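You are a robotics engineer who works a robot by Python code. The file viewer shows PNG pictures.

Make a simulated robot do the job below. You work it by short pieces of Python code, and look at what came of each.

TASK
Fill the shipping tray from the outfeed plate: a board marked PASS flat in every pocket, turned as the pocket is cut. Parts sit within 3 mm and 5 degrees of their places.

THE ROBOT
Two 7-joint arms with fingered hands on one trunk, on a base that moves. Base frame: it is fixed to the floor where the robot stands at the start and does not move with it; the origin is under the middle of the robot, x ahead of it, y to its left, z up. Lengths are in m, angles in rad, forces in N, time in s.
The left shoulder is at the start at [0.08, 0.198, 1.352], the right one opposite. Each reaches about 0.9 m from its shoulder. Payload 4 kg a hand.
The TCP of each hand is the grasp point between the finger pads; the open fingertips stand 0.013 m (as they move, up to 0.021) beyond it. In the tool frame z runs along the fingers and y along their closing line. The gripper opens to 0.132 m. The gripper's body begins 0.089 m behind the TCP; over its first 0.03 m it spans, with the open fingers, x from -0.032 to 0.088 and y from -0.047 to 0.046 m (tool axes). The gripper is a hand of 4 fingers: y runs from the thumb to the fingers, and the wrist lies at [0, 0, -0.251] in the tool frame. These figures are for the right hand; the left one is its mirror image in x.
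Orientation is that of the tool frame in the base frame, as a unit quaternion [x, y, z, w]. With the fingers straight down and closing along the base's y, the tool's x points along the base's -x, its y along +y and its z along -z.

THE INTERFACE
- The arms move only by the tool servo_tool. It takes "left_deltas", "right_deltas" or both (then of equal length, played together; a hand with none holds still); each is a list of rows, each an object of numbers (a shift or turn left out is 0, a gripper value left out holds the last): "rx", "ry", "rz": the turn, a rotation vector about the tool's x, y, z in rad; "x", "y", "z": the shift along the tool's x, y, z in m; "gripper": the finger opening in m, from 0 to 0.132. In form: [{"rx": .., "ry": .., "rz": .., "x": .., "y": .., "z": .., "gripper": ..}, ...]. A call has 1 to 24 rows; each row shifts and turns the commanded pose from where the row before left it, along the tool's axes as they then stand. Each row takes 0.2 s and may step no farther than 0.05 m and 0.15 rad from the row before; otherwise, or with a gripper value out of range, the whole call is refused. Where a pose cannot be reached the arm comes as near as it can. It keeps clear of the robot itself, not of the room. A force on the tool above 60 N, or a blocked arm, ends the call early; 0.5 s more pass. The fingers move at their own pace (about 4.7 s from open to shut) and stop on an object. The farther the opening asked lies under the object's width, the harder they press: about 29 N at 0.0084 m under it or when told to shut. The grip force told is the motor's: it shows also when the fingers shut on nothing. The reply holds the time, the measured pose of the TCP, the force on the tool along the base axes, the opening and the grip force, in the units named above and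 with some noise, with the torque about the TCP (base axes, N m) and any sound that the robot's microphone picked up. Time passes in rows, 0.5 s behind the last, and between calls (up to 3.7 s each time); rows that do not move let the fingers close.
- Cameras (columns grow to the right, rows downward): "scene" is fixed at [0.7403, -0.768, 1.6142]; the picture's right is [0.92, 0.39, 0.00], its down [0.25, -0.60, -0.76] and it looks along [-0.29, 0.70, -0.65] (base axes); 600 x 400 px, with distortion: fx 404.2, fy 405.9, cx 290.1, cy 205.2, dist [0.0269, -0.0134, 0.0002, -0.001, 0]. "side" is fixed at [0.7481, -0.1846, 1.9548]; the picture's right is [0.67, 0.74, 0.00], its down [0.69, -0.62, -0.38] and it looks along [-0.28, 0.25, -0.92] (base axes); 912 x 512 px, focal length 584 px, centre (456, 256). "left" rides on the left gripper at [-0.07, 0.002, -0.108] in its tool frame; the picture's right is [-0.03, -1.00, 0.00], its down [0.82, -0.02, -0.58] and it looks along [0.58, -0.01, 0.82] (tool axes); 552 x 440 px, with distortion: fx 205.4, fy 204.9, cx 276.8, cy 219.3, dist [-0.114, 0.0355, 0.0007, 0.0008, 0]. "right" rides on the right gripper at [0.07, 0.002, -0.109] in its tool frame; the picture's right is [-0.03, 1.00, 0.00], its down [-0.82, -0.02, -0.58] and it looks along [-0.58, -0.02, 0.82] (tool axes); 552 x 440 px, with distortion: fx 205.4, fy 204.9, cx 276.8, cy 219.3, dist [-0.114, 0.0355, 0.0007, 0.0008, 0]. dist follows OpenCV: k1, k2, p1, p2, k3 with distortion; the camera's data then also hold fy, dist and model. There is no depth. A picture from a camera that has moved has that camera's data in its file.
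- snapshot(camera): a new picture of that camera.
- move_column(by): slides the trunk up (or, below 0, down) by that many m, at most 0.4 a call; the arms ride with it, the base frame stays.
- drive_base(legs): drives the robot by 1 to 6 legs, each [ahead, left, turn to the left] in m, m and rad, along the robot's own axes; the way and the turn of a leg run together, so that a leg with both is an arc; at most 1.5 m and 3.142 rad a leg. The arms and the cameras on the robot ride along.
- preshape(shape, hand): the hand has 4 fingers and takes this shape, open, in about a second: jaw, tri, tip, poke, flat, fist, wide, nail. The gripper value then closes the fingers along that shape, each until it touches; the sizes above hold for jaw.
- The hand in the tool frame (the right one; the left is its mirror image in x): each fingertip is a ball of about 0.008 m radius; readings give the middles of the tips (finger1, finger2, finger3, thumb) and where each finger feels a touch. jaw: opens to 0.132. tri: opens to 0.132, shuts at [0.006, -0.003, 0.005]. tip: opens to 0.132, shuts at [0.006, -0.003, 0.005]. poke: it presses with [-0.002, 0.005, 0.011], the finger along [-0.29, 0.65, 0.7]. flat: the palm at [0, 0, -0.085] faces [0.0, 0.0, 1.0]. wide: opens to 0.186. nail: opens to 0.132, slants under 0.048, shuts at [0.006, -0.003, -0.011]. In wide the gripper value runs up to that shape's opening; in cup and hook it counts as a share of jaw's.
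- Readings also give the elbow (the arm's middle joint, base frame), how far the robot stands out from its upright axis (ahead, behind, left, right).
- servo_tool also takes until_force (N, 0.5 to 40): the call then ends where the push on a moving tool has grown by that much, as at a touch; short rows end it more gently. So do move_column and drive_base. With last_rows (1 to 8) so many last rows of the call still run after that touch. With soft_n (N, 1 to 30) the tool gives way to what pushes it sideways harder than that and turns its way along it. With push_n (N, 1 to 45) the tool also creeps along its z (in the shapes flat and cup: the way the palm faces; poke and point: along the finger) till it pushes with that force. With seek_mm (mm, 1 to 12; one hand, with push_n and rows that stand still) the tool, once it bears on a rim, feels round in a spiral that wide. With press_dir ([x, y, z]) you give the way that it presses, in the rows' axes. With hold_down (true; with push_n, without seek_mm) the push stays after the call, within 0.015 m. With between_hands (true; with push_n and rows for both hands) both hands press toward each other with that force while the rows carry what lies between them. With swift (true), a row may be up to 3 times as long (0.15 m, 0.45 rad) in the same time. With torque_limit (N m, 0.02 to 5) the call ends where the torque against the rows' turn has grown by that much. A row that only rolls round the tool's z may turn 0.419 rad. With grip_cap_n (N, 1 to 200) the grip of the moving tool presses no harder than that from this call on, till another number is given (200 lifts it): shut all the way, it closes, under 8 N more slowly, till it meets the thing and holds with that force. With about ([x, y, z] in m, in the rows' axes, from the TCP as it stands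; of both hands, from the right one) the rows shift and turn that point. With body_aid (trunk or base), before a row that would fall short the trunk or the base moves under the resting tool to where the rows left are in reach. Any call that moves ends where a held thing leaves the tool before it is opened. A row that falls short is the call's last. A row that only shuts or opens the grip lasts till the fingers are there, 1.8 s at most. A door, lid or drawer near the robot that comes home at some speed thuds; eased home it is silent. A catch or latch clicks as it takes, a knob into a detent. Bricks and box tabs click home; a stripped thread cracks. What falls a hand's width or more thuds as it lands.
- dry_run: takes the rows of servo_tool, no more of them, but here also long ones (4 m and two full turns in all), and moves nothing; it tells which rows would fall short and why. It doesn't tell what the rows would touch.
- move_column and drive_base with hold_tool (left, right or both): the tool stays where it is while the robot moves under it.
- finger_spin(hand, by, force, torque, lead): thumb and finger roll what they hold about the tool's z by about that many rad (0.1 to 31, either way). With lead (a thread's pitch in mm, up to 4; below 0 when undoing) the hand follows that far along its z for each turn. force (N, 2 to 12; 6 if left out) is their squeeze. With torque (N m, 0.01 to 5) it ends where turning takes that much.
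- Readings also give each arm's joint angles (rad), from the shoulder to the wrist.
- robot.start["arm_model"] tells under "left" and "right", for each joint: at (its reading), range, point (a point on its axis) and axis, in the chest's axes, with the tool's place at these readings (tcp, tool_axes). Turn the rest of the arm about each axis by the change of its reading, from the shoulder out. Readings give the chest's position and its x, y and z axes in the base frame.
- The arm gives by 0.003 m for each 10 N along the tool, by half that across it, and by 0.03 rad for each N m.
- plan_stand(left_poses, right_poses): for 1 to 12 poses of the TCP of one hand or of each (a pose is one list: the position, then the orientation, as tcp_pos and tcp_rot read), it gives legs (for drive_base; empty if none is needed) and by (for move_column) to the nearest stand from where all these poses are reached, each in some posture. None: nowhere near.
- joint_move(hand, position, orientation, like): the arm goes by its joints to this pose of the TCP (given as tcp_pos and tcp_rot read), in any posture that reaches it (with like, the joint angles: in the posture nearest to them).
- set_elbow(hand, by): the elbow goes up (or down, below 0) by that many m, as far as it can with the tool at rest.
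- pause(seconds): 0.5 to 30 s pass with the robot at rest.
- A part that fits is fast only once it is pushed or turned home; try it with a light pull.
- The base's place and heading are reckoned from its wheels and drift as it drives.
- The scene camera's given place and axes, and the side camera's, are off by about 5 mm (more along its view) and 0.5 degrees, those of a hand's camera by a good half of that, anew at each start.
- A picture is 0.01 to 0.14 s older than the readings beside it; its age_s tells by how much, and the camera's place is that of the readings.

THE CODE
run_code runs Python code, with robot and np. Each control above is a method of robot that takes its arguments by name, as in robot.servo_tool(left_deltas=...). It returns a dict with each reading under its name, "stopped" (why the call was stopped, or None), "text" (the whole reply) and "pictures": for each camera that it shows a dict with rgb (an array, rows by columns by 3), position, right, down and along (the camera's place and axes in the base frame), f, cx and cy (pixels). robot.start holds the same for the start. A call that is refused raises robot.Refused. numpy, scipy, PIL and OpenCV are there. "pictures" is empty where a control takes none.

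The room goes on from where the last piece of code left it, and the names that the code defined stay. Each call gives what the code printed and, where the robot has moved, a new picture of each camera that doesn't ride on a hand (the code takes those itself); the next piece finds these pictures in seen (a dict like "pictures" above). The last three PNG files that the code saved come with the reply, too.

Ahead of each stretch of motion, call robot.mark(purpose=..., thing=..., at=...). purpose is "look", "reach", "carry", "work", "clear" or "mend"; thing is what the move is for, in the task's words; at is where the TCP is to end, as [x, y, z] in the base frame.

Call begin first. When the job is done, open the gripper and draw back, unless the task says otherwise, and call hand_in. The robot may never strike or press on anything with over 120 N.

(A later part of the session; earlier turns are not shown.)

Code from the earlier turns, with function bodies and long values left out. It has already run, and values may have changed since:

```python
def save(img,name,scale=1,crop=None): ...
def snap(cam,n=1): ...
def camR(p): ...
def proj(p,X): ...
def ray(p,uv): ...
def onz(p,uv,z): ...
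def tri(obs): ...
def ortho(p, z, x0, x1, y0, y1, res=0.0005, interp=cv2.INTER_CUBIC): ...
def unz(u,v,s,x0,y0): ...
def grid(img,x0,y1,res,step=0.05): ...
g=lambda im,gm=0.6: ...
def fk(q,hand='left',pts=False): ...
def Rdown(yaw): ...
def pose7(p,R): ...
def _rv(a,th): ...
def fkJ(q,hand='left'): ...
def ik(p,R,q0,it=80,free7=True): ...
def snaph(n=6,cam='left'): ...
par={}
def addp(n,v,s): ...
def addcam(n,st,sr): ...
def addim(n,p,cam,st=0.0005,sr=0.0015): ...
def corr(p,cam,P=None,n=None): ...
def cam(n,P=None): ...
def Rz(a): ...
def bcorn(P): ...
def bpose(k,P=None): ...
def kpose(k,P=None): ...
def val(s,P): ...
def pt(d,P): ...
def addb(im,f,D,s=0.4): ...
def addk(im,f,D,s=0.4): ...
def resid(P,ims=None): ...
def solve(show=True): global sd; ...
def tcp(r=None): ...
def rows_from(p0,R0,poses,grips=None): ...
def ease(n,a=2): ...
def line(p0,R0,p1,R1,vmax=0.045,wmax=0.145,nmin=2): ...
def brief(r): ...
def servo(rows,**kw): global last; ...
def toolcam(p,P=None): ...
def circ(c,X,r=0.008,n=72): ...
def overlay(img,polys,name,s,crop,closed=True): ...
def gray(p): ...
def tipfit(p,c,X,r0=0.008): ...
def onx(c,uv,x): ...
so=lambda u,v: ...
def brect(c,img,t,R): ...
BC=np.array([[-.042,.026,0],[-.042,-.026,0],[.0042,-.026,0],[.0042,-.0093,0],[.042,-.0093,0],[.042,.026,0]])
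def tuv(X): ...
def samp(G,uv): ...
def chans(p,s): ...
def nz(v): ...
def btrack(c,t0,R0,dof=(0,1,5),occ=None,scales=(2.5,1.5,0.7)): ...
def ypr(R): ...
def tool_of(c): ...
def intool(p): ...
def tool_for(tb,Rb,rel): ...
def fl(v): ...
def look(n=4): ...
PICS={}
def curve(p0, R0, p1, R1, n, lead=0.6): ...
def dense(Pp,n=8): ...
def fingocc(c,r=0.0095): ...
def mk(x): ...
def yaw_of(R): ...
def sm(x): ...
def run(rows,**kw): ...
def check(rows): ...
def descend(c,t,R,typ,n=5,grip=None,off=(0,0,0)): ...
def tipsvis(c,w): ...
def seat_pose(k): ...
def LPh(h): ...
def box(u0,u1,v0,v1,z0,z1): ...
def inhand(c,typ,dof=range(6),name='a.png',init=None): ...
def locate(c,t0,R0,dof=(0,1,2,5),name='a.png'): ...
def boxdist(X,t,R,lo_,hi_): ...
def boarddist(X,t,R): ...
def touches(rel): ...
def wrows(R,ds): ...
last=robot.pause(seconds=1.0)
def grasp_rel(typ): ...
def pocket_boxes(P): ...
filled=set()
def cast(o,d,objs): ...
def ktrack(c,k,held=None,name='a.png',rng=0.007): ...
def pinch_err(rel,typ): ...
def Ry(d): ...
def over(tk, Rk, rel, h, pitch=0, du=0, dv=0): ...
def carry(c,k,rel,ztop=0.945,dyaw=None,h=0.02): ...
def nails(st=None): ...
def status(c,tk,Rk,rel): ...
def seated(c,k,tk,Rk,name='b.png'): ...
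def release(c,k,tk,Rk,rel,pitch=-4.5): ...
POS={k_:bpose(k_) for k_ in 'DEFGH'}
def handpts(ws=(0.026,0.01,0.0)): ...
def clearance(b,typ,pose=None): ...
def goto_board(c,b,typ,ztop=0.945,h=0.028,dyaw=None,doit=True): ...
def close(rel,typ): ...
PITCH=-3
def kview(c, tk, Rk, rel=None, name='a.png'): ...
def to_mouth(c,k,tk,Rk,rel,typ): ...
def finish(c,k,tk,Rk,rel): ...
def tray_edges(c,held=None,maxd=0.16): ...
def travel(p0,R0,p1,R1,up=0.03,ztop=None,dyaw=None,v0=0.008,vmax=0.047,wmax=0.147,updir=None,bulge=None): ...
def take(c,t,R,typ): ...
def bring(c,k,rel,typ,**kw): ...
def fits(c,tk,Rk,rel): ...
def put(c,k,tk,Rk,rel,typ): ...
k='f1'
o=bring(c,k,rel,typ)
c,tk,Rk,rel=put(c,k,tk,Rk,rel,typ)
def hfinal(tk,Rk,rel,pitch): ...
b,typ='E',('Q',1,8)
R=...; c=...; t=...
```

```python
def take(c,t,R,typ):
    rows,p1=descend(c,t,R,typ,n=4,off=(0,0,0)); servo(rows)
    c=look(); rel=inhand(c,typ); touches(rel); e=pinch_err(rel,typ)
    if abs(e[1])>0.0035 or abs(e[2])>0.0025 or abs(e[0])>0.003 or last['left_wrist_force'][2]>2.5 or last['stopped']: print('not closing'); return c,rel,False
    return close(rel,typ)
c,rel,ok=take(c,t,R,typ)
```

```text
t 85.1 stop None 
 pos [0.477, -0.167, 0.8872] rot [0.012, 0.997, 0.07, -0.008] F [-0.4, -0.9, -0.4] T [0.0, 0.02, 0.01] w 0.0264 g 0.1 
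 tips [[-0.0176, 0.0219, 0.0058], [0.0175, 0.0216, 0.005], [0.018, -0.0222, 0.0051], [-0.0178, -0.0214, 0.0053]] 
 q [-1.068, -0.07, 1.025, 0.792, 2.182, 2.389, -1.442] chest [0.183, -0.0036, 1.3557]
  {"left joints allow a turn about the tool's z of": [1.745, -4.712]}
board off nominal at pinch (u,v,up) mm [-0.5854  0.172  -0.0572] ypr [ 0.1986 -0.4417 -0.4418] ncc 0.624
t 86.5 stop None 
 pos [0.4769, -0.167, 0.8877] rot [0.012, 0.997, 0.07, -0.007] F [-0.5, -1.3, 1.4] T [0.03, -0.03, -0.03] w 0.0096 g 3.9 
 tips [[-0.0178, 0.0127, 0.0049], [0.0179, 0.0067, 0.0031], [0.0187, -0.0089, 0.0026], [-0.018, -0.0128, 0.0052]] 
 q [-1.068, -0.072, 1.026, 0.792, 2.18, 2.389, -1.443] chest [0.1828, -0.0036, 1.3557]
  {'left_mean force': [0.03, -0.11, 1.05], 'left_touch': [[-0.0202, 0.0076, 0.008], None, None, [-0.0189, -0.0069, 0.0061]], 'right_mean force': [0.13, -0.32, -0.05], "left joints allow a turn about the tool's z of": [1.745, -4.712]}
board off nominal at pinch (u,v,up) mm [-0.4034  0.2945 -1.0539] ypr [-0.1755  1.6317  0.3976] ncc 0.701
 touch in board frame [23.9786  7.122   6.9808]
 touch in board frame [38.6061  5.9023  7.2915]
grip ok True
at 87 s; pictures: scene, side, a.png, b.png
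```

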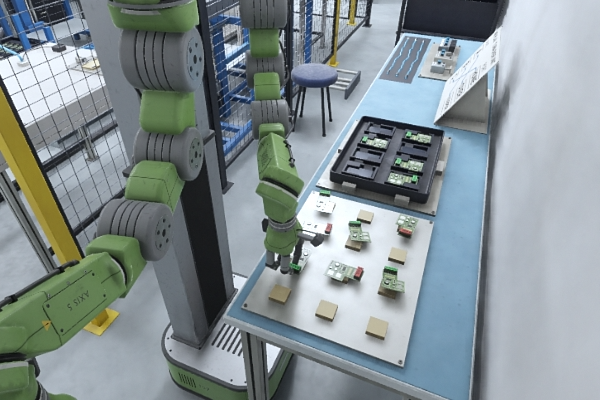

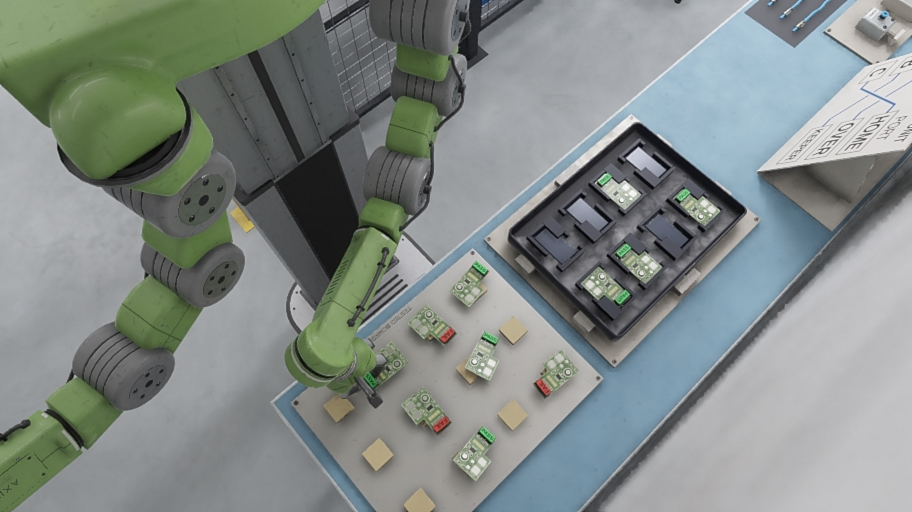

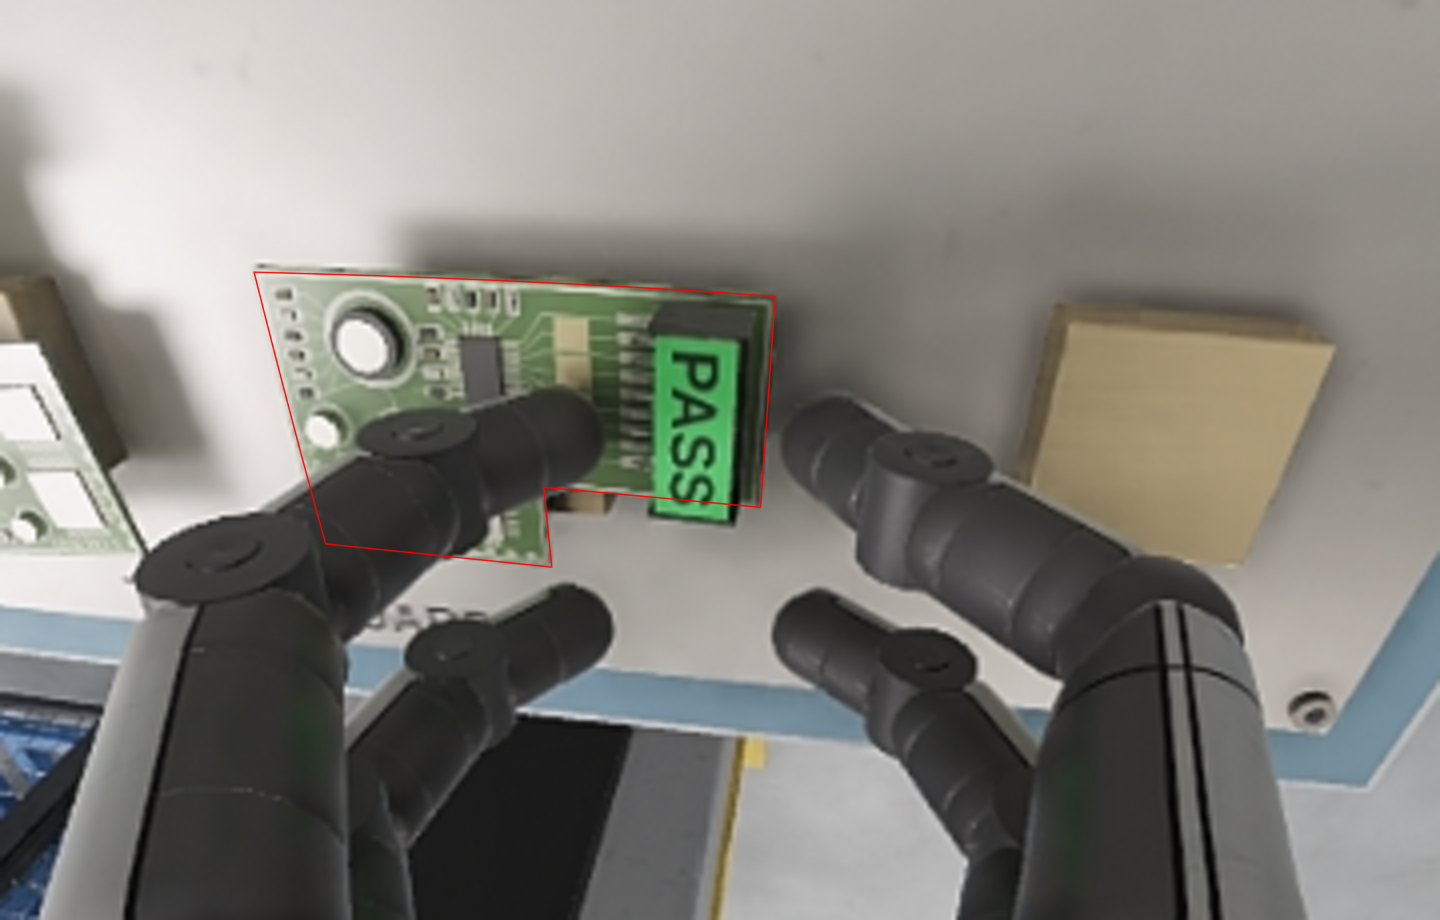

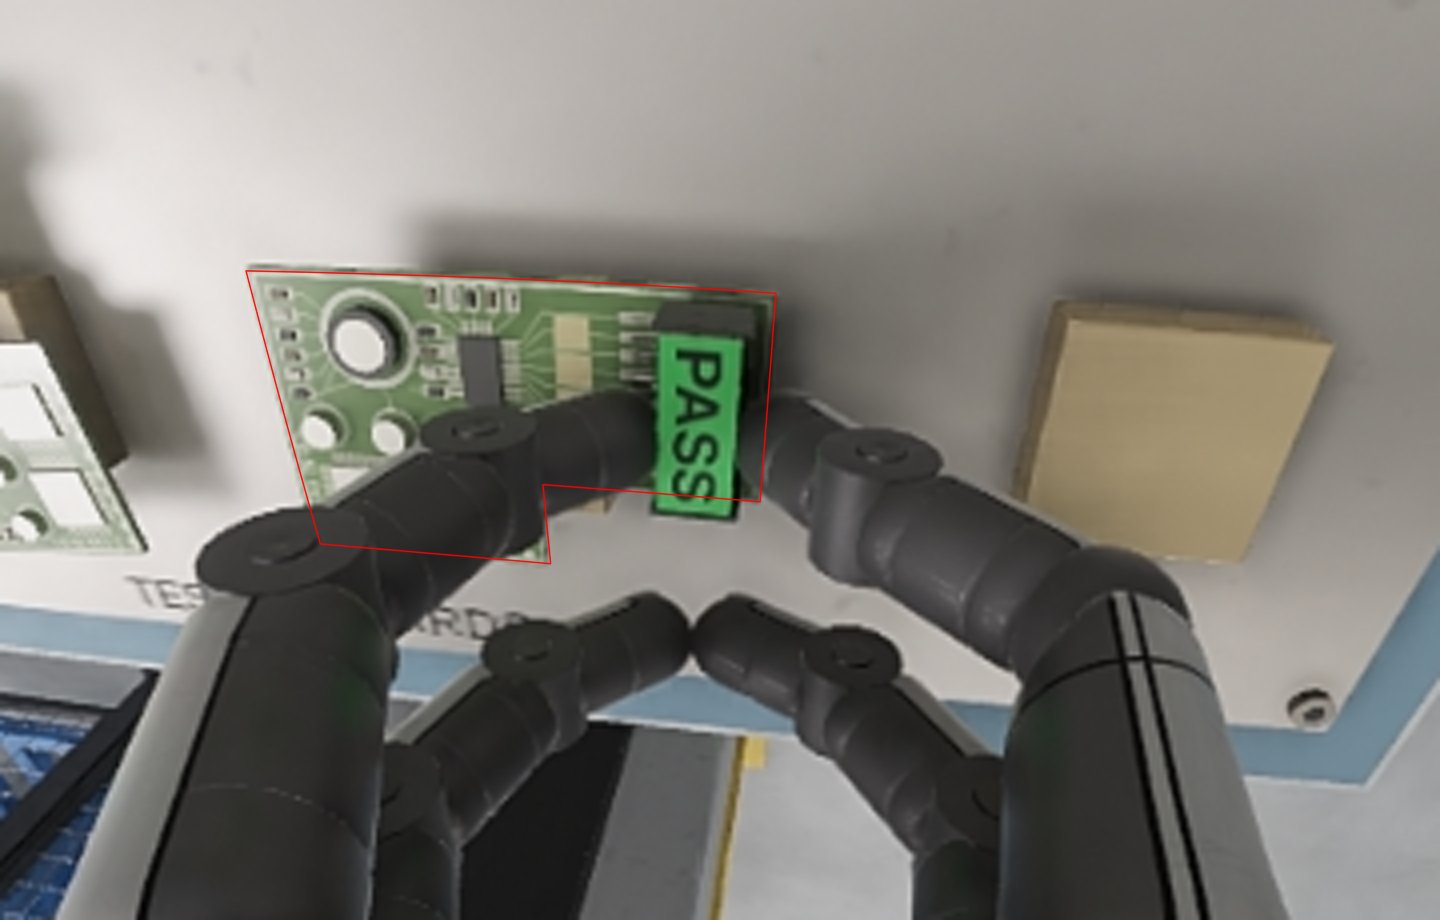

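```python
k='n4'; BULGE=0.045
o=bring(c,k,rel,typ,h=0.023)
if o: c,tk,Rk,rel=o; del POS[b]
```

```text
20 rows
rim clearance 0.0321363842491581
t 91.4 stop None 
 pos [0.57, 0.5448, 0.9224] rot [0.706, -0.706, -0.03, 0.05] F [1.1, 0.7, -0.9] T [0.01, -0.02, 0.01] w 0.009 g 4.3 
 tips [[-0.0185, 0.013, 0.0059], [0.0179, 0.0067, 0.0031], [0.0187, -0.0089, 0.0026], [-0.018, -0.0128, 0.0052]] 
 q [0.815, 0.093, 1.037, 0.654, 2.166, 2.403, -1.742] chest [0.1828, 0.0001, 1.3499]
  {'left_touch': [[-0.0183, 0.0066, 0.0044], None, None, [-0.0183, -0.0072, 0.0052]], "left joints allow a turn about the tool's z of": [1.396, -5.061]}
board off nominal at pinch (u,v,up) mm [-0.6708  0.3668 -0.8173] ypr [-0.157   0.8841 -0.9957] ncc 0.884
 touch in board frame [25.6837  5.1889 10.3336]
 touch in board frame [39.2784  5.2556  7.8312]
pocket n4 shift mm [ 2.4655 -0.5874  2.4154] turn deg [-0.0028 -0.0003 -0.1756] n 199 / 241 res px 0.12
corner offsets from place (u,v) and height over wall top, mm
 [[-1.  -1.2 -1.2 -1.1 -1.1 -1. ]
 [ 3.6  3.6  3.5  3.5  3.4  3.4]
 [19.1 20.7 21.2 20.7 21.1 20. ]] 
 nails z [20.8 21.1 24.  24.4 22.4 22.8 18.2 18.6]
at 91 s; pictures: scene, side, a.png, b.png
```

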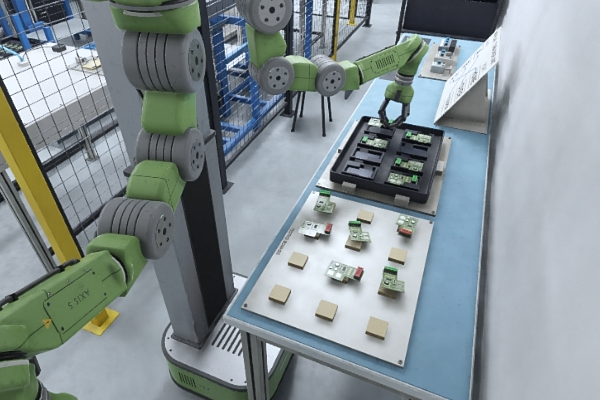

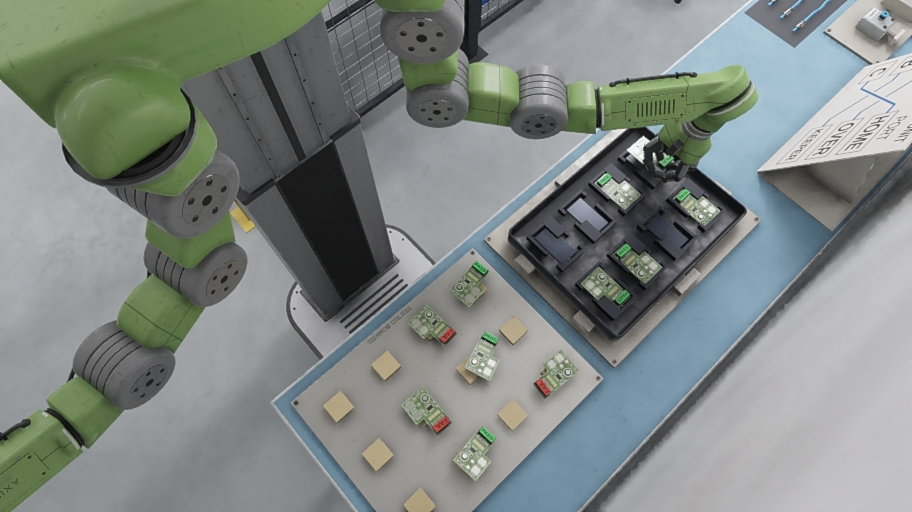

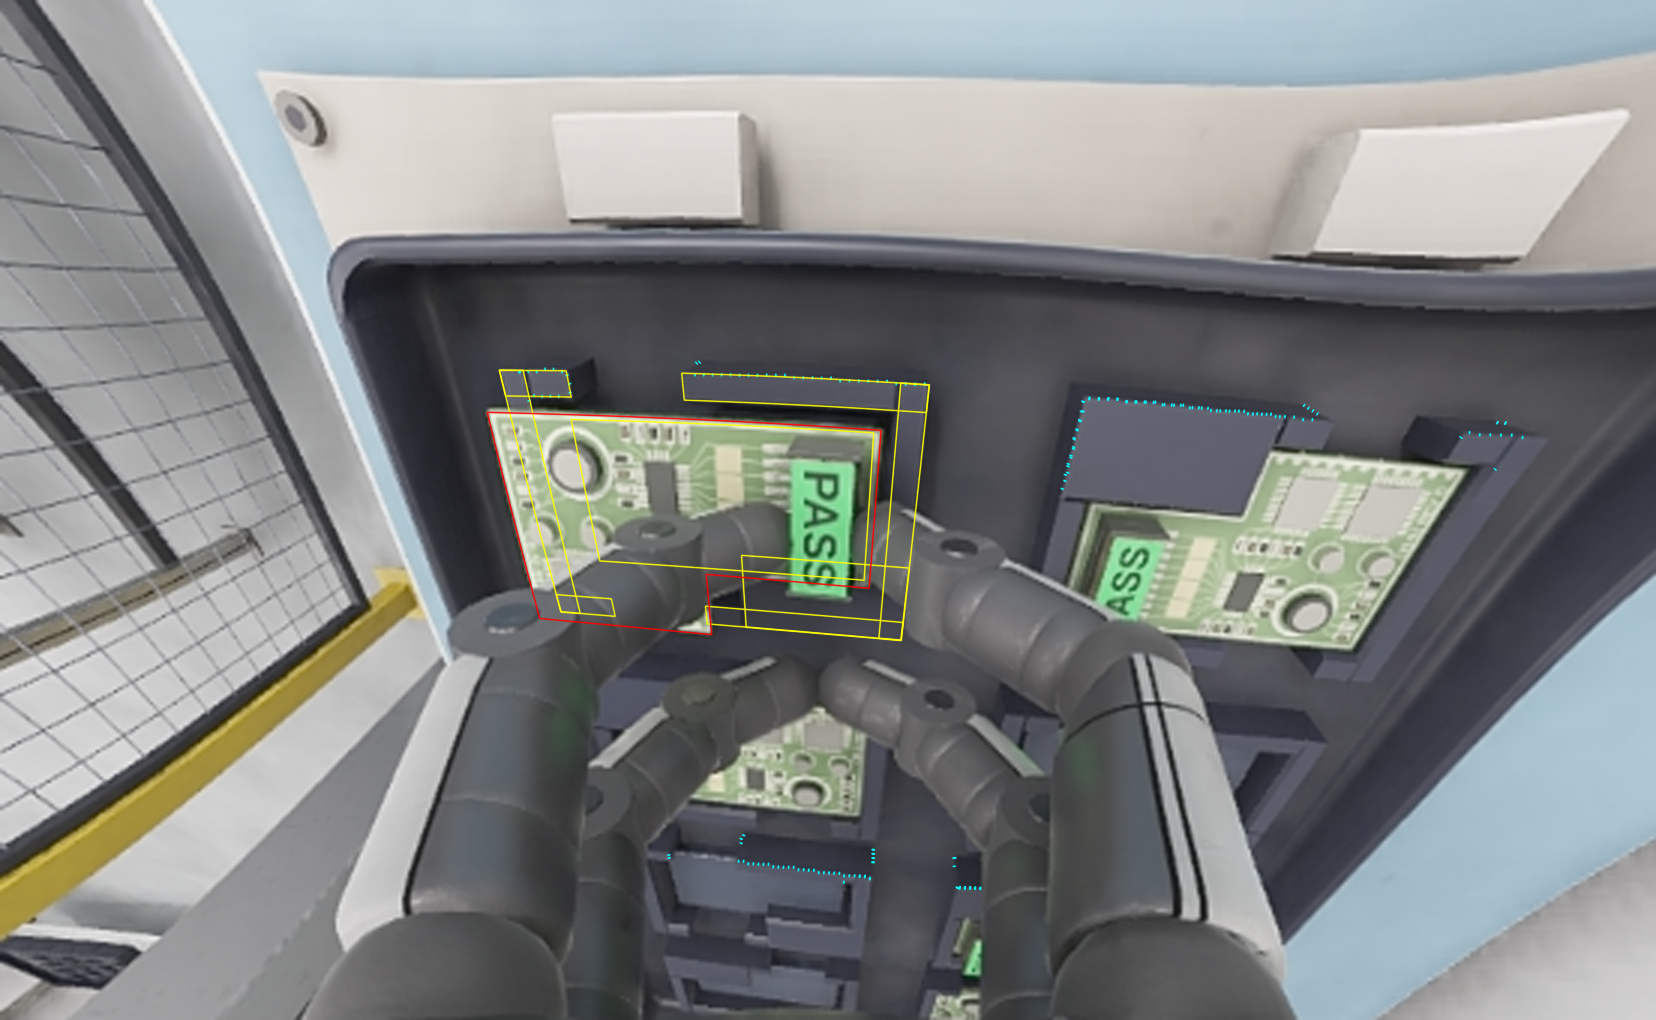

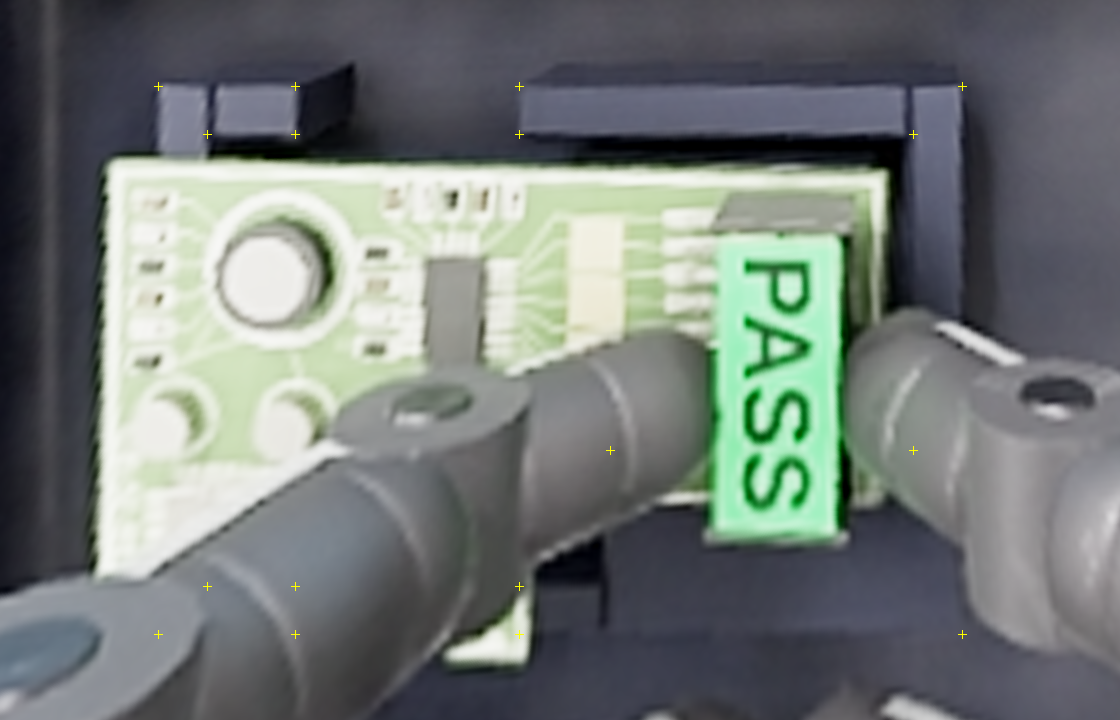

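```python
c,tk,Rk,rel=put(c,k,tk,Rk,rel,typ)
```

```text
t 92.5 stop None 
 pos [0.5719, 0.5409, 0.9061] rot [0.709, -0.705, -0.025, 0.026] F [-0.5, 0.0, -0.1] T [-0.03, -0.01, -0.02] w 0.009 g 3.9 
 tips [[-0.0185, 0.013, 0.0059], [0.0179, 0.0067, 0.0031], [0.0187, -0.0089, 0.0026], [-0.018, -0.0128, 0.0052]] 
 q [0.81, 0.037, 0.997, 0.75, 2.236, 2.32, -1.67] chest [0.183, 0.0003, 1.3499]
  {'left_touch': [[-0.0181, 0.0063, 0.0046], None, None, [-0.0178, -0.0075, 0.0054]], "left joints allow a turn about the tool's z of": [1.396, -4.887]}
board off nominal at pinch (u,v,up) mm [-0.6846  0.3565 -0.8306] ypr [-0.1317  0.8428 -0.9794] ncc 0.891
pocket n4 shift mm [ 2.1266 -0.157  -0.1966] turn deg [-0.01   -0.0059 -0.1361] n 194 / 259 res px 0.11
corner offsets from place (u,v) and height over wall top, mm
 [[ 1.9  1.9  1.8  1.8  1.8  1.7]
 [-1.  -1.  -0.9 -0.9 -0.9 -0.9]
 [ 0.5  0.5  2.9  2.9  4.9  4.9]] 
 nails z [4.2 4.2 6.6 6.6 5.7 5.7 2.8 2.8]
NOT released
at 93 s; pictures: scene, side, a.png
```

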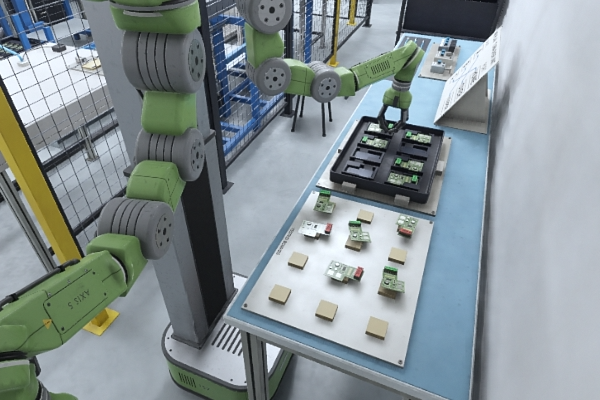

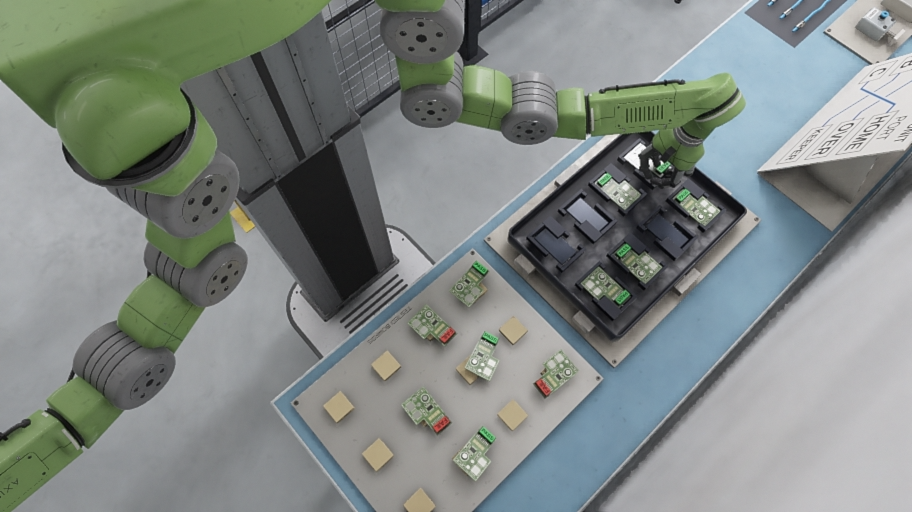

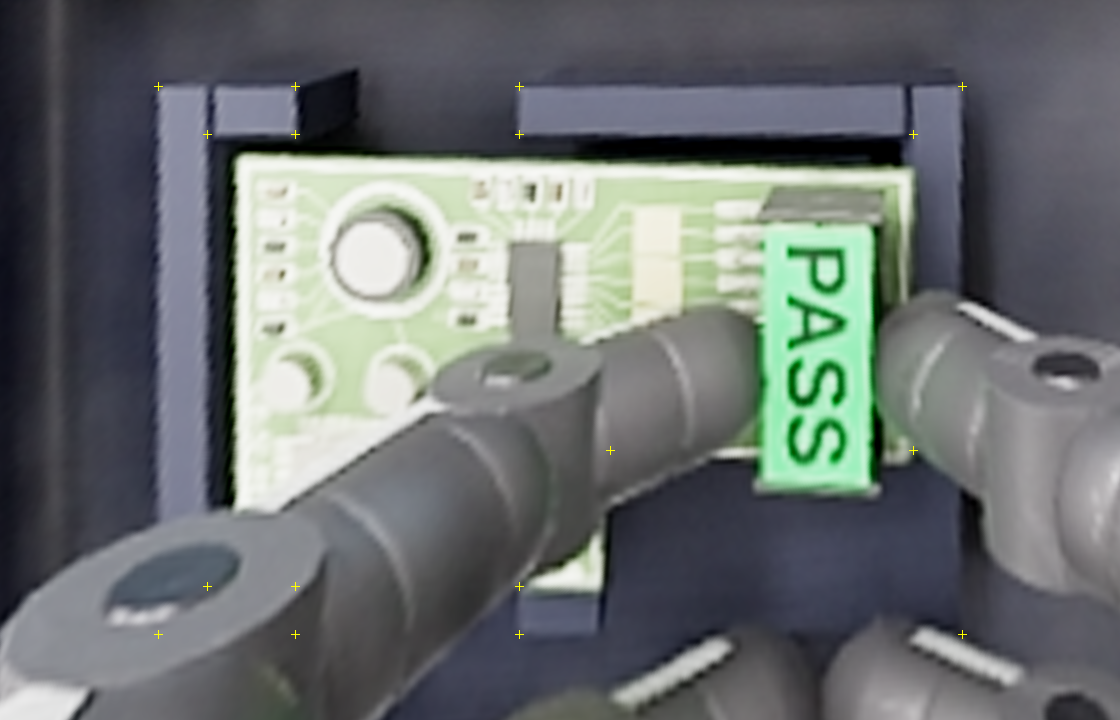

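```python
def finish2(c,k,tk,Rk,rel,typ):
    p0,R0=tool_of(c); p1,R1=over(tk,Rk,rel,hfinal(tk,Rk,rel,PITCH),PITCH)
    servo(rows_from(p0,R0,curve(p0,R0,p1,R1,2,lead=0.5)))
    c=look(6); rel=inhand(c,typ,init=rel,name=None); tk,Rk=ktrack(c,k,rel,name=None); status(c,tk,Rk,rel); kview(c,tk,Rk)
    if fits(c,tk,Rk,rel):
        servo([{'gripper':0.026}])
        c=look(6); filled.add(k); tk,Rk=ktrack(c,k,name=None); seated(c,k,tk+[0,0,0.004],Rk,name=None); kview(c,tk,Rk,name='b.png')
    else: print('NOT released')
    return c,tk,Rk,rel
c,tk,Rk,rel=finish2(c,k,tk,Rk,rel,typ)
for k_ in 'CF': print(k_,POS[k_][0],ypr(POS[k_][1]),'\n',(BC@POS[k_][1].T+POS[k_][0])[:,2])
```

```text
t 93.3 stop None 
 pos [0.5703, 0.5402, 0.9051] rot [0.709, -0.704, -0.025, 0.025] F [0.0, 0.5, 0.8] T [-0.04, -0.01, -0.01] w 0.0089 g 3.9 
 tips [[-0.0185, 0.013, 0.0059], [0.0179, 0.0067, 0.0031], [0.0187, -0.0089, 0.0026], [-0.018, -0.0128, 0.0052]] 
 q [0.815, 0.035, 0.993, 0.752, 2.241, 2.314, -1.67] chest [0.1827, -0.0001, 1.3499]
  {'left_touch': [[-0.0183, 0.0071, 0.0049], None, None, [-0.0192, -0.0077, 0.0071]], "left joints allow a turn about the tool's z of": [1.396, -4.887]}
board off nominal at pinch (u,v,up) mm [-0.5511  0.3656 -0.851 ] ypr [-0.1737  0.8175 -1.0686] ncc 0.891
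pocket n4 shift mm [ 1.495  -0.7185  1.9101] turn deg [ 0.0176  0.0014 -0.1465] n 195 / 258 res px 0.12
corner offsets from place (u,v) and height over wall top, mm
 [[ 0.1  0.1  0.   0.  -0.   0. ]
 [ 0.1  0.1  0.1  0.1  0.1  0.1]
 [-1.3 -1.1  1.3  1.2  3.2  3.1]] 
 nails z [2.5 2.5 4.9 4.9 4.  4.  1.1 1.1]
t 94.8 stop None 
 pos [0.57, 0.54, 0.905] rot [0.709, -0.704, -0.025, 0.026] F [0.2, -0.2, 0.7] T [0.01, -0.02, 0.0] w 0.0263 g 0.0 
 tips [[-0.0179, 0.0204, 0.0045], [0.0182, 0.0199, 0.005], [0.0175, -0.0204, 0.0051], [-0.0192, -0.0211, 0.0054]] 
 q [0.815, 0.035, 0.993, 0.752, 2.239, 2.314, -1.67] chest [0.1827, -0.0001, 1.3499]
  {'left_mean force': [-0.16, 0.12, 0.39], 'right_mean force': [0.08, 0.06, 0.01], "left joints allow a turn about the tool's z of": [1.396, -4.887]}
pocket n4 shift mm [ 1.5774 -0.6245  1.9655] turn deg [ 0.0323 -0.0076 -0.1707] n 217 / 271 res px 0.10
seated n4 off (u,v,up) mm [-0.7225 -0.7381 -2.1087] ypr [ 0.9021  0.0671 -0.3857] ncc 0.83
C [0.6086 0.0227 0.8664] [111.6148  11.9039   5.0557] 
 [0.8773 0.8728 0.8633 0.8647 0.8569 0.86  ]
F [ 0.7253 -0.1067  0.8709] [97.2772 19.8435  1.6686] 
 [0.8859 0.8844 0.8687 0.8692 0.8564 0.8573]
at 95 s; pictures: scene, side, a.png, b.png
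```

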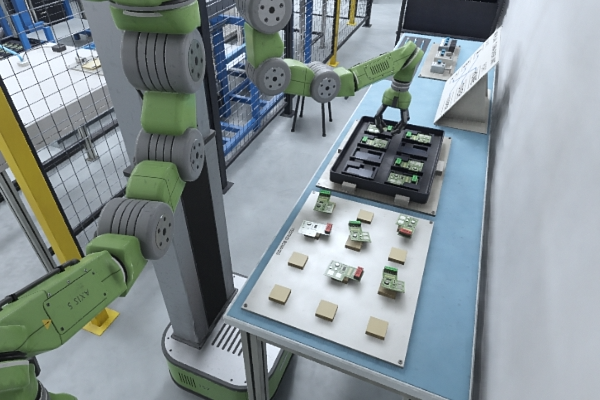

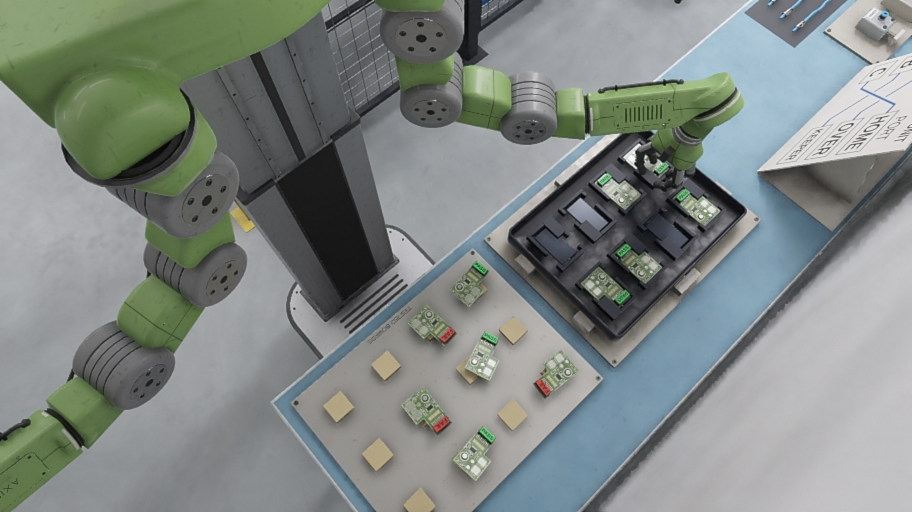

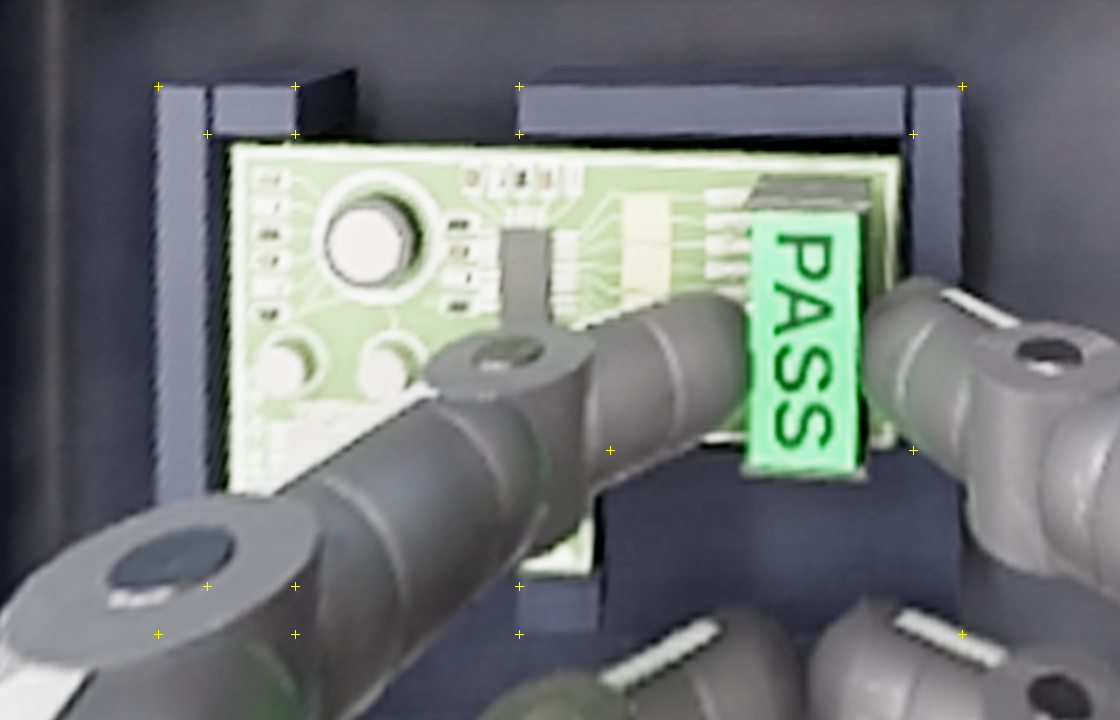

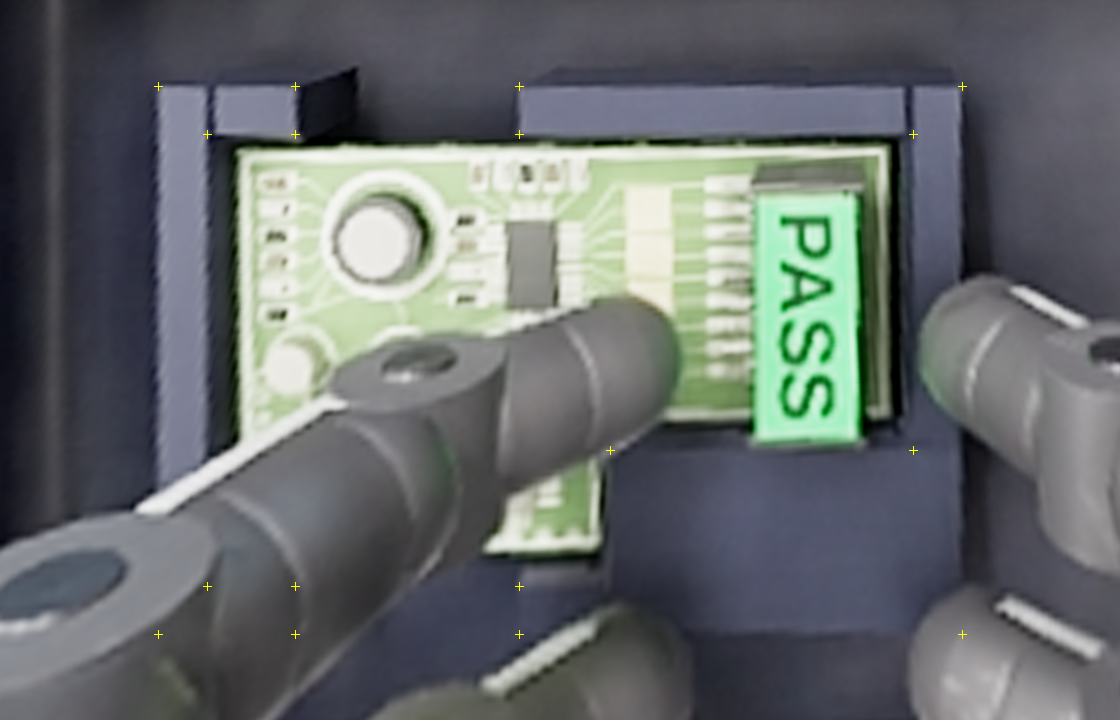

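```python
cq=cam('L2')
for a,b_ in(((1038,724),(1047,681)),((1238,731),(1229,690))):
    X=onz(cq,unz(*a,7,165,190),0.866)[0]; zs=np.arange(0.845,0.866,0.0001); e=[np.linalg.norm(proj(cq,[X[0],X[1],z])-unz(*b_,7,165,190)) for z in zs]; print(X,zs[np.argmin(e)])
cq=corr(PICS[[n_ for n_,p in PICS.items() if abs(p['st']['time_s']-85.1)<0.01][0]],'left')
for a,b_ in(((1070,322),(1058,305)),((1335,344),(1302,322))):
    X=onz(cq,unz(*a,4,100,70),0.866)[0]; e=[np.linalg.norm(proj(cq,[X[0],X[1],z])-unz(*b_,4,100,70)) for z in zs]; print(X,zs[np.argmin(e)])
def nailpts(y):
    return np.array([[0.0182*sx+dx,sy*(y+0.0015),0.0143] for sx in(-1,1) for sy in(-1,1) for dx in(-.0055,.0055)])
for b_ in 'CF':
    for ty in [(s,l,f) for s,l in((('P',0),('P',-2.5),('Q',5)) if b_=='C' else (('P',0),('Q',2))) for f in(0,3,6,8)]:
        p,R=tool_for(*POS[b_],grasp_rel(ty)); X=nailpts(0.013)@R.T+p; Xo=nailpts(0.018)@R.T+p; Xb=(X-POS[b_][0])@POS[b_][1]; inner=(Xb[:,0]<0.03)&(np.abs(Xb[:,1]-0.005)<0.012)
        print(b_,ty,'lowest nail z shut %.4f open %.4f; inner nail over board %.1f mm'%(X[:4,2].min(),Xo[:,2].min(),Xb[inner,2].min()*1000))
```

```text
[ 0.6935 -0.2236  0.866 ] 0.8558999999999988
[ 0.7361 -0.2213  0.866 ] 0.8558999999999988
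[ 0.5141 -0.2231  0.866 ] 0.8572999999999986
[ 0.5141 -0.2627  0.866 ] 0.8551999999999988
C ('P', 0, 0) lowest nail z shut 0.8557 open 0.8547; inner nail over board -1.2 mm
C ('P', 0, 3) lowest nail z shut 0.8551 open 0.8538; inner nail over board -0.4 mm
C ('P', 0, 6) lowest nail z shut 0.8545 open 0.8530; inner nail over board 0.4 mm
C ('P', 0, 8) lowest nail z shut 0.8541 open 0.8524; inner nail over board 0.9 mm
C ('P', -2.5, 0) lowest nail z shut 0.8559 open 0.8549; inner nail over board -1.4 mm
C ('P', -2.5, 3) lowest nail z shut 0.8553 open 0.8540; inner nail over board -0.7 mm
C ('P', -2.5, 6) lowest nail z shut 0.8547 open 0.8532; inner nail over board 0.1 mm
C ('P', -2.5, 8) lowest nail z shut 0.8543 open 0.8526; inner nail over board 0.7 mm
C ('Q', 5, 0) lowest nail z shut 0.8562 open 0.8551; inner nail over board -1.6 mm
C ('Q', 5, 3) lowest nail z shut 0.8555 open 0.8542; inner nail over board -0.9 mm
C ('Q', 5, 6) lowest nail z shut 0.8549 open 0.8533; inner nail over board -0.1 mm
C ('Q', 5, 8) lowest nail z shut 0.8546 open 0.8527; inner nail over board 0.5 mm
F ('P', 0, 0) lowest nail z shut 0.8541 open 0.8524; inner nail over board -1.2 mm
F ('P', 0, 3) lowest nail z shut 0.8536 open 0.8517; inner nail over board -0.4 mm
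F ('P', 0, 6) lowest nail z shut 0.8531 open 0.8509; inner nail over board 0.4 mm
F ('P', 0, 8) lowest nail z shut 0.8528 open 0.8505; inner nail over board 0.9 mm
F ('Q', 2, 0) lowest nail z shut 0.8543 open 0.8526; inner nail over board -1.4 mm
F ('Q', 2, 3) lowest nail z shut 0.8537 open 0.8518; inner nail over board -0.6 mm
F ('Q', 2, 6) lowest nail z shut 0.8532 open 0.8511; inner nail over board 0.2 mm
F ('Q', 2, 8) lowest nail z shut 0.8529 open 0.8506; inner nail over board 0.7 mm
at 95 s; pictures: none, as the robot has not moved
```

```python
b,typ='C',('Q',5,6); BULGE=0.02
def goto_board(c,b,typ,ztop=0.945,h=0.028,dyaw=None,doit=True,w=0.027):
    clearance(b,typ); p0,R0=tool_of(c); pg,R1=tool_for(*POS[b],grasp_rel(typ)); p1=pg+POS[b][1][:,2]*h
    ps=travel(p0,R0,p1,R1,up=0.018,ztop=ztop,dyaw=dyaw); rows=rows_from(p0,R0,ps); rows[2]['gripper']=w; print(len(rows),'rows')
    if check(rows_from(p0,R0,ps+[(pg,R1)])) and doit:
        robot.mark(purpose='reach',thing='next PASS board, by its connector',at=fl(pg)); run(rows); return True
if goto_board(c,b,typ,ztop=0.95,h=0.03,w=0.022):
    c=look(6); t,R,q=locate(c,*POS[b],dof=range(6))
```

```text
clear {} plate -0.0026
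17 rows
t 98.9 stop None 
 pos [0.6099, 0.0656, 0.9019] rot [0.97, 0.19, 0.031, 0.15] F [-0.5, 0.6, 0.1] T [0.0, 0.02, -0.03] w 0.0233 g 0.0 
 tips [[-0.0177, 0.019, 0.0057], [0.0174, 0.0197, 0.0047], [0.0183, -0.0186, 0.0057], [-0.0186, -0.0193, 0.0051]] 
 q [-0.183, -0.129, 0.262, 1.929, 2.505, 2.395, 1.34] chest [0.1825, -0.0029, 1.3563]
  {"left joints allow a turn about the tool's z of": [4.538, -1.571]}
board [-2.1391 -2.324  -0.4685] [111.554   13.1246   3.8156] ncc 0.86991096
at 99 s; pictures: scene, side, a.png
```

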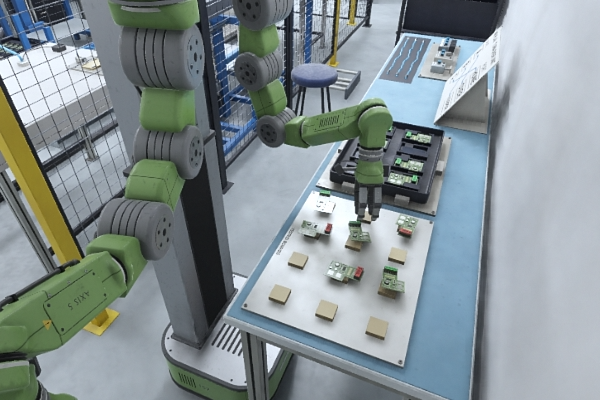

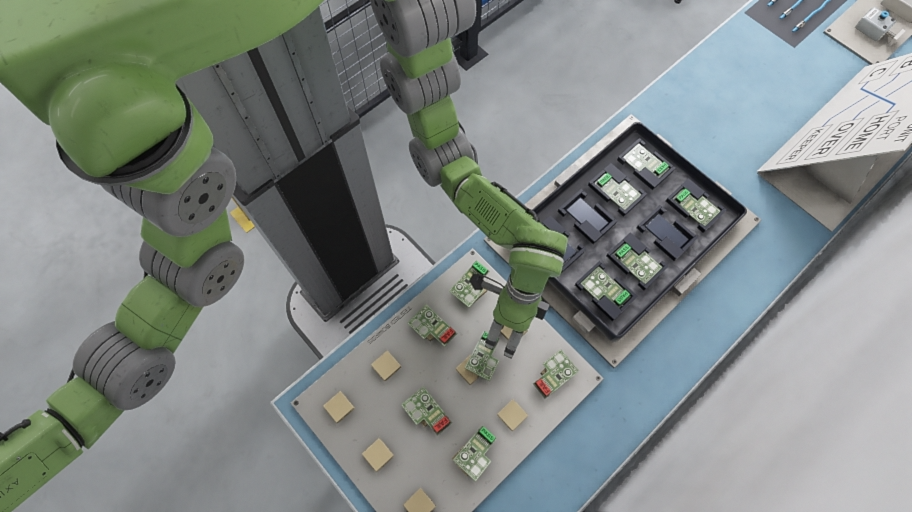

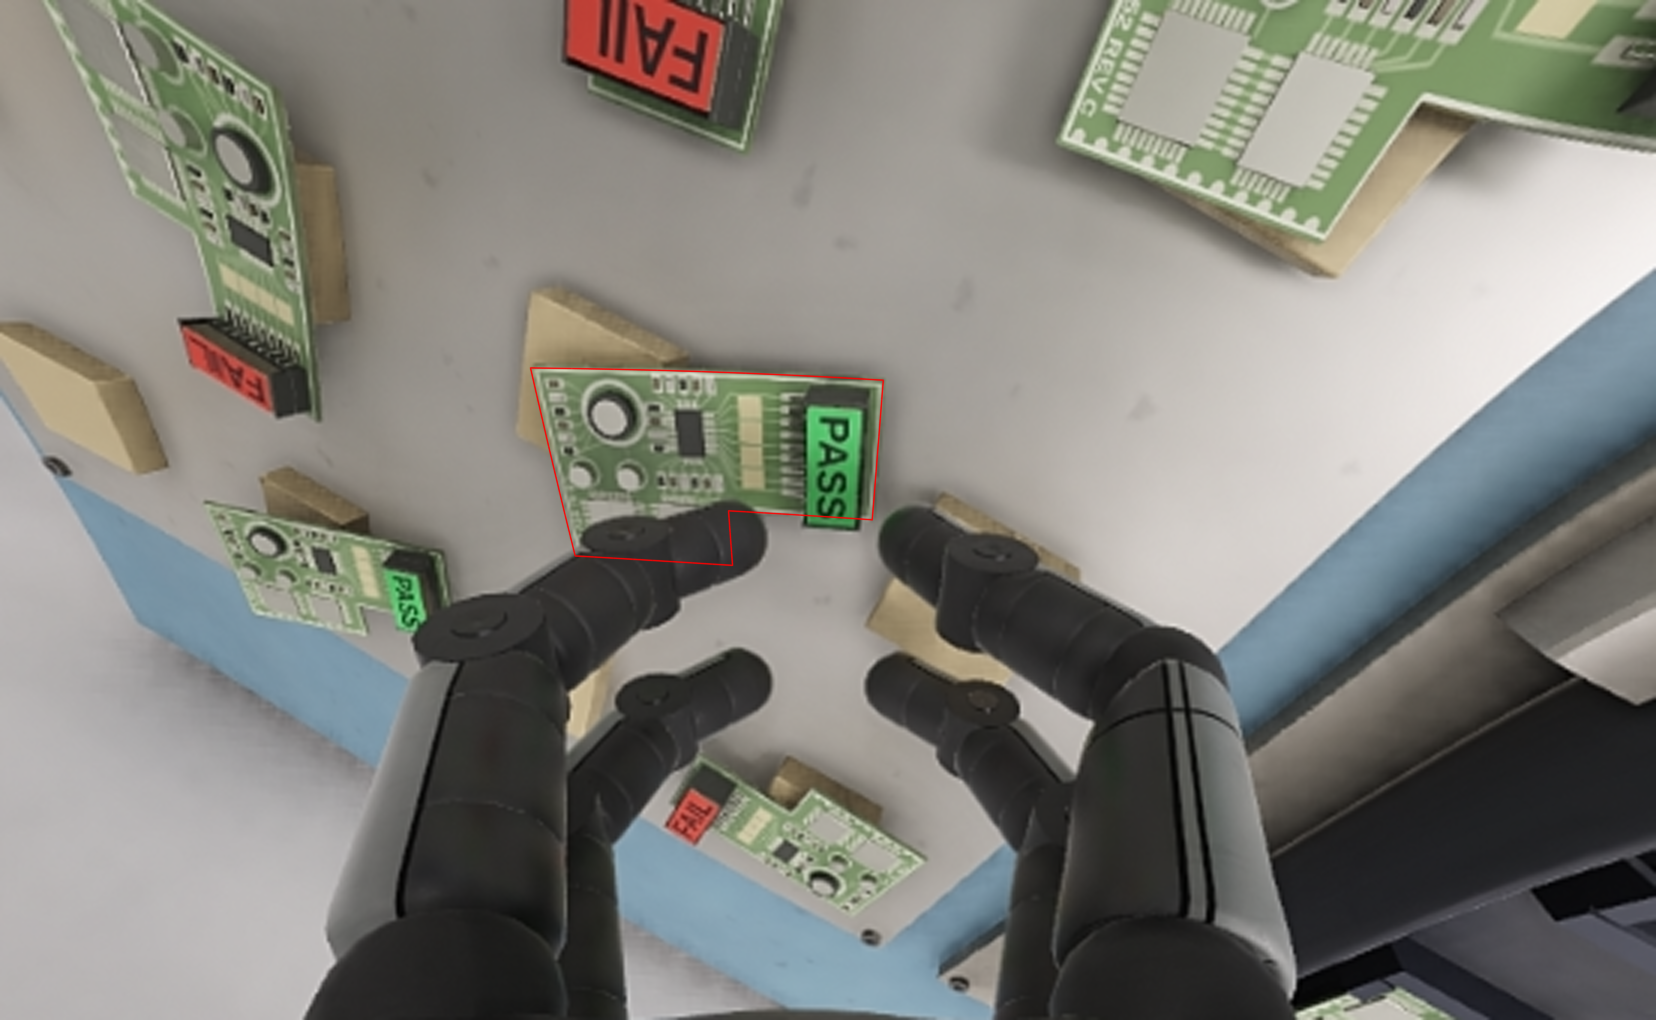

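```python
save(c['rgb'],'a.png',8,(240,110,380,250))
tC,RC=t,R
pc=onz(c,[unz(866,626,3,0,0)],0.8655)[0]; pb=onz(c,[unz(947,492,3,0,0)],0.8555)[0]; print(pc,pb, onz(c,[unz(531,294,3,0,0),unz(516,437,3,0,0)],0.8655))
padlo=np.array([pc[0]-0.04,pc[1],0.85]); padhi=np.array([pc[0],pc[1]+0.04,0.8655])
# finger geometry at this opening
ct=intool(c); print('knuckles',onx(ct,[unz(625,533,3,0,0),unz(990,552,3,0,0)],-0.028),onx(ct,[unz(655,694,3,0,0),unz(980,702,3,0,0)],0.008),onx(ct,[unz(615,697,3,0,0),unz(1020,705,3,0,0)],0.008))
def hpts(y):
    out=[]
    for sx in(-1,1):
        for sy in(-1,1):
            out+=[([0.0182*sx+dx,sy*(y+0.0015+d),0.0143-d*0.9],0,sx) for dx in(-.0055,0,.0055) for d in(0,0.005,0.010)]
            out+=[([0.0182*sx,sy*(y+0.015*f),0.005-0.015*f],0.008+0.003*(f>0.9),sx) for f in(0,0.33,0.66,1)]
    return np.array([o[0] for o in out]),np.array([o[1] for o in out]),np.array([o[2] for o in out])
for ty,dv in((('Q',5,6),0),(('Q',15,4),0),(('Q',24,4),0),(('Q',24,4),0.003),(('P',0,6),0),(('P',0,4),0),(('P',0,4),0.003)):
    p,R1=tool_for(tC+RC@[0,dv,0.001],RC,grasp_rel(ty)); o=[]
    for y in(0.018,0.013):
        X,r,s=hpts(y); d=boxdist(X@R1.T+p,np.zeros(3),np.eye(3),padlo,padhi)-r; o+=[d[s<0].min(),d[s>0].min()]
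    print(ty,dv,'active/idle open, shut',np.array(o)*1000)
```

```text
[0.6237 0.0741 0.8655] [0.5839 0.0748 0.8555] [[ 0.5854 -0.0378  0.8655]
 [ 0.6251 -0.038   0.8655]]
knuckles [[-0.028   0.0332 -0.0142]
 [-0.028  -0.0275 -0.0184]] [[ 0.008   0.0332 -0.0126]
 [ 0.008  -0.033  -0.013 ]] [[ 0.008   0.0412 -0.0139]
 [ 0.008  -0.0412 -0.0138]]
('Q', 5, 6) 0 active/idle open, shut [-3.6488 -8.     -2.1903 -8.    ]
('Q', 15, 4) 0 active/idle open, shut [-2.956  -4.1285 -0.5263 -2.657 ]
('Q', 24, 4) 0 active/idle open, shut [-2.2591  0.      0.4195  0.0055]
('Q', 24, 4) 0.003 active/idle open, shut [0.5658 0.     2.0615 0.7663]
('P', 0, 6) 0 active/idle open, shut [-4.0115 30.3675 -2.735  29.6891]
('P', 0, 4) 0 active/idle open, shut [-4.0801 30.5217 -2.0247 29.8709]
('P', 0, 4) 0.003 active/idle open, shut [-1.3894 33.3936  0.0024 32.7854]
at 99 s; pictures: a.png
```

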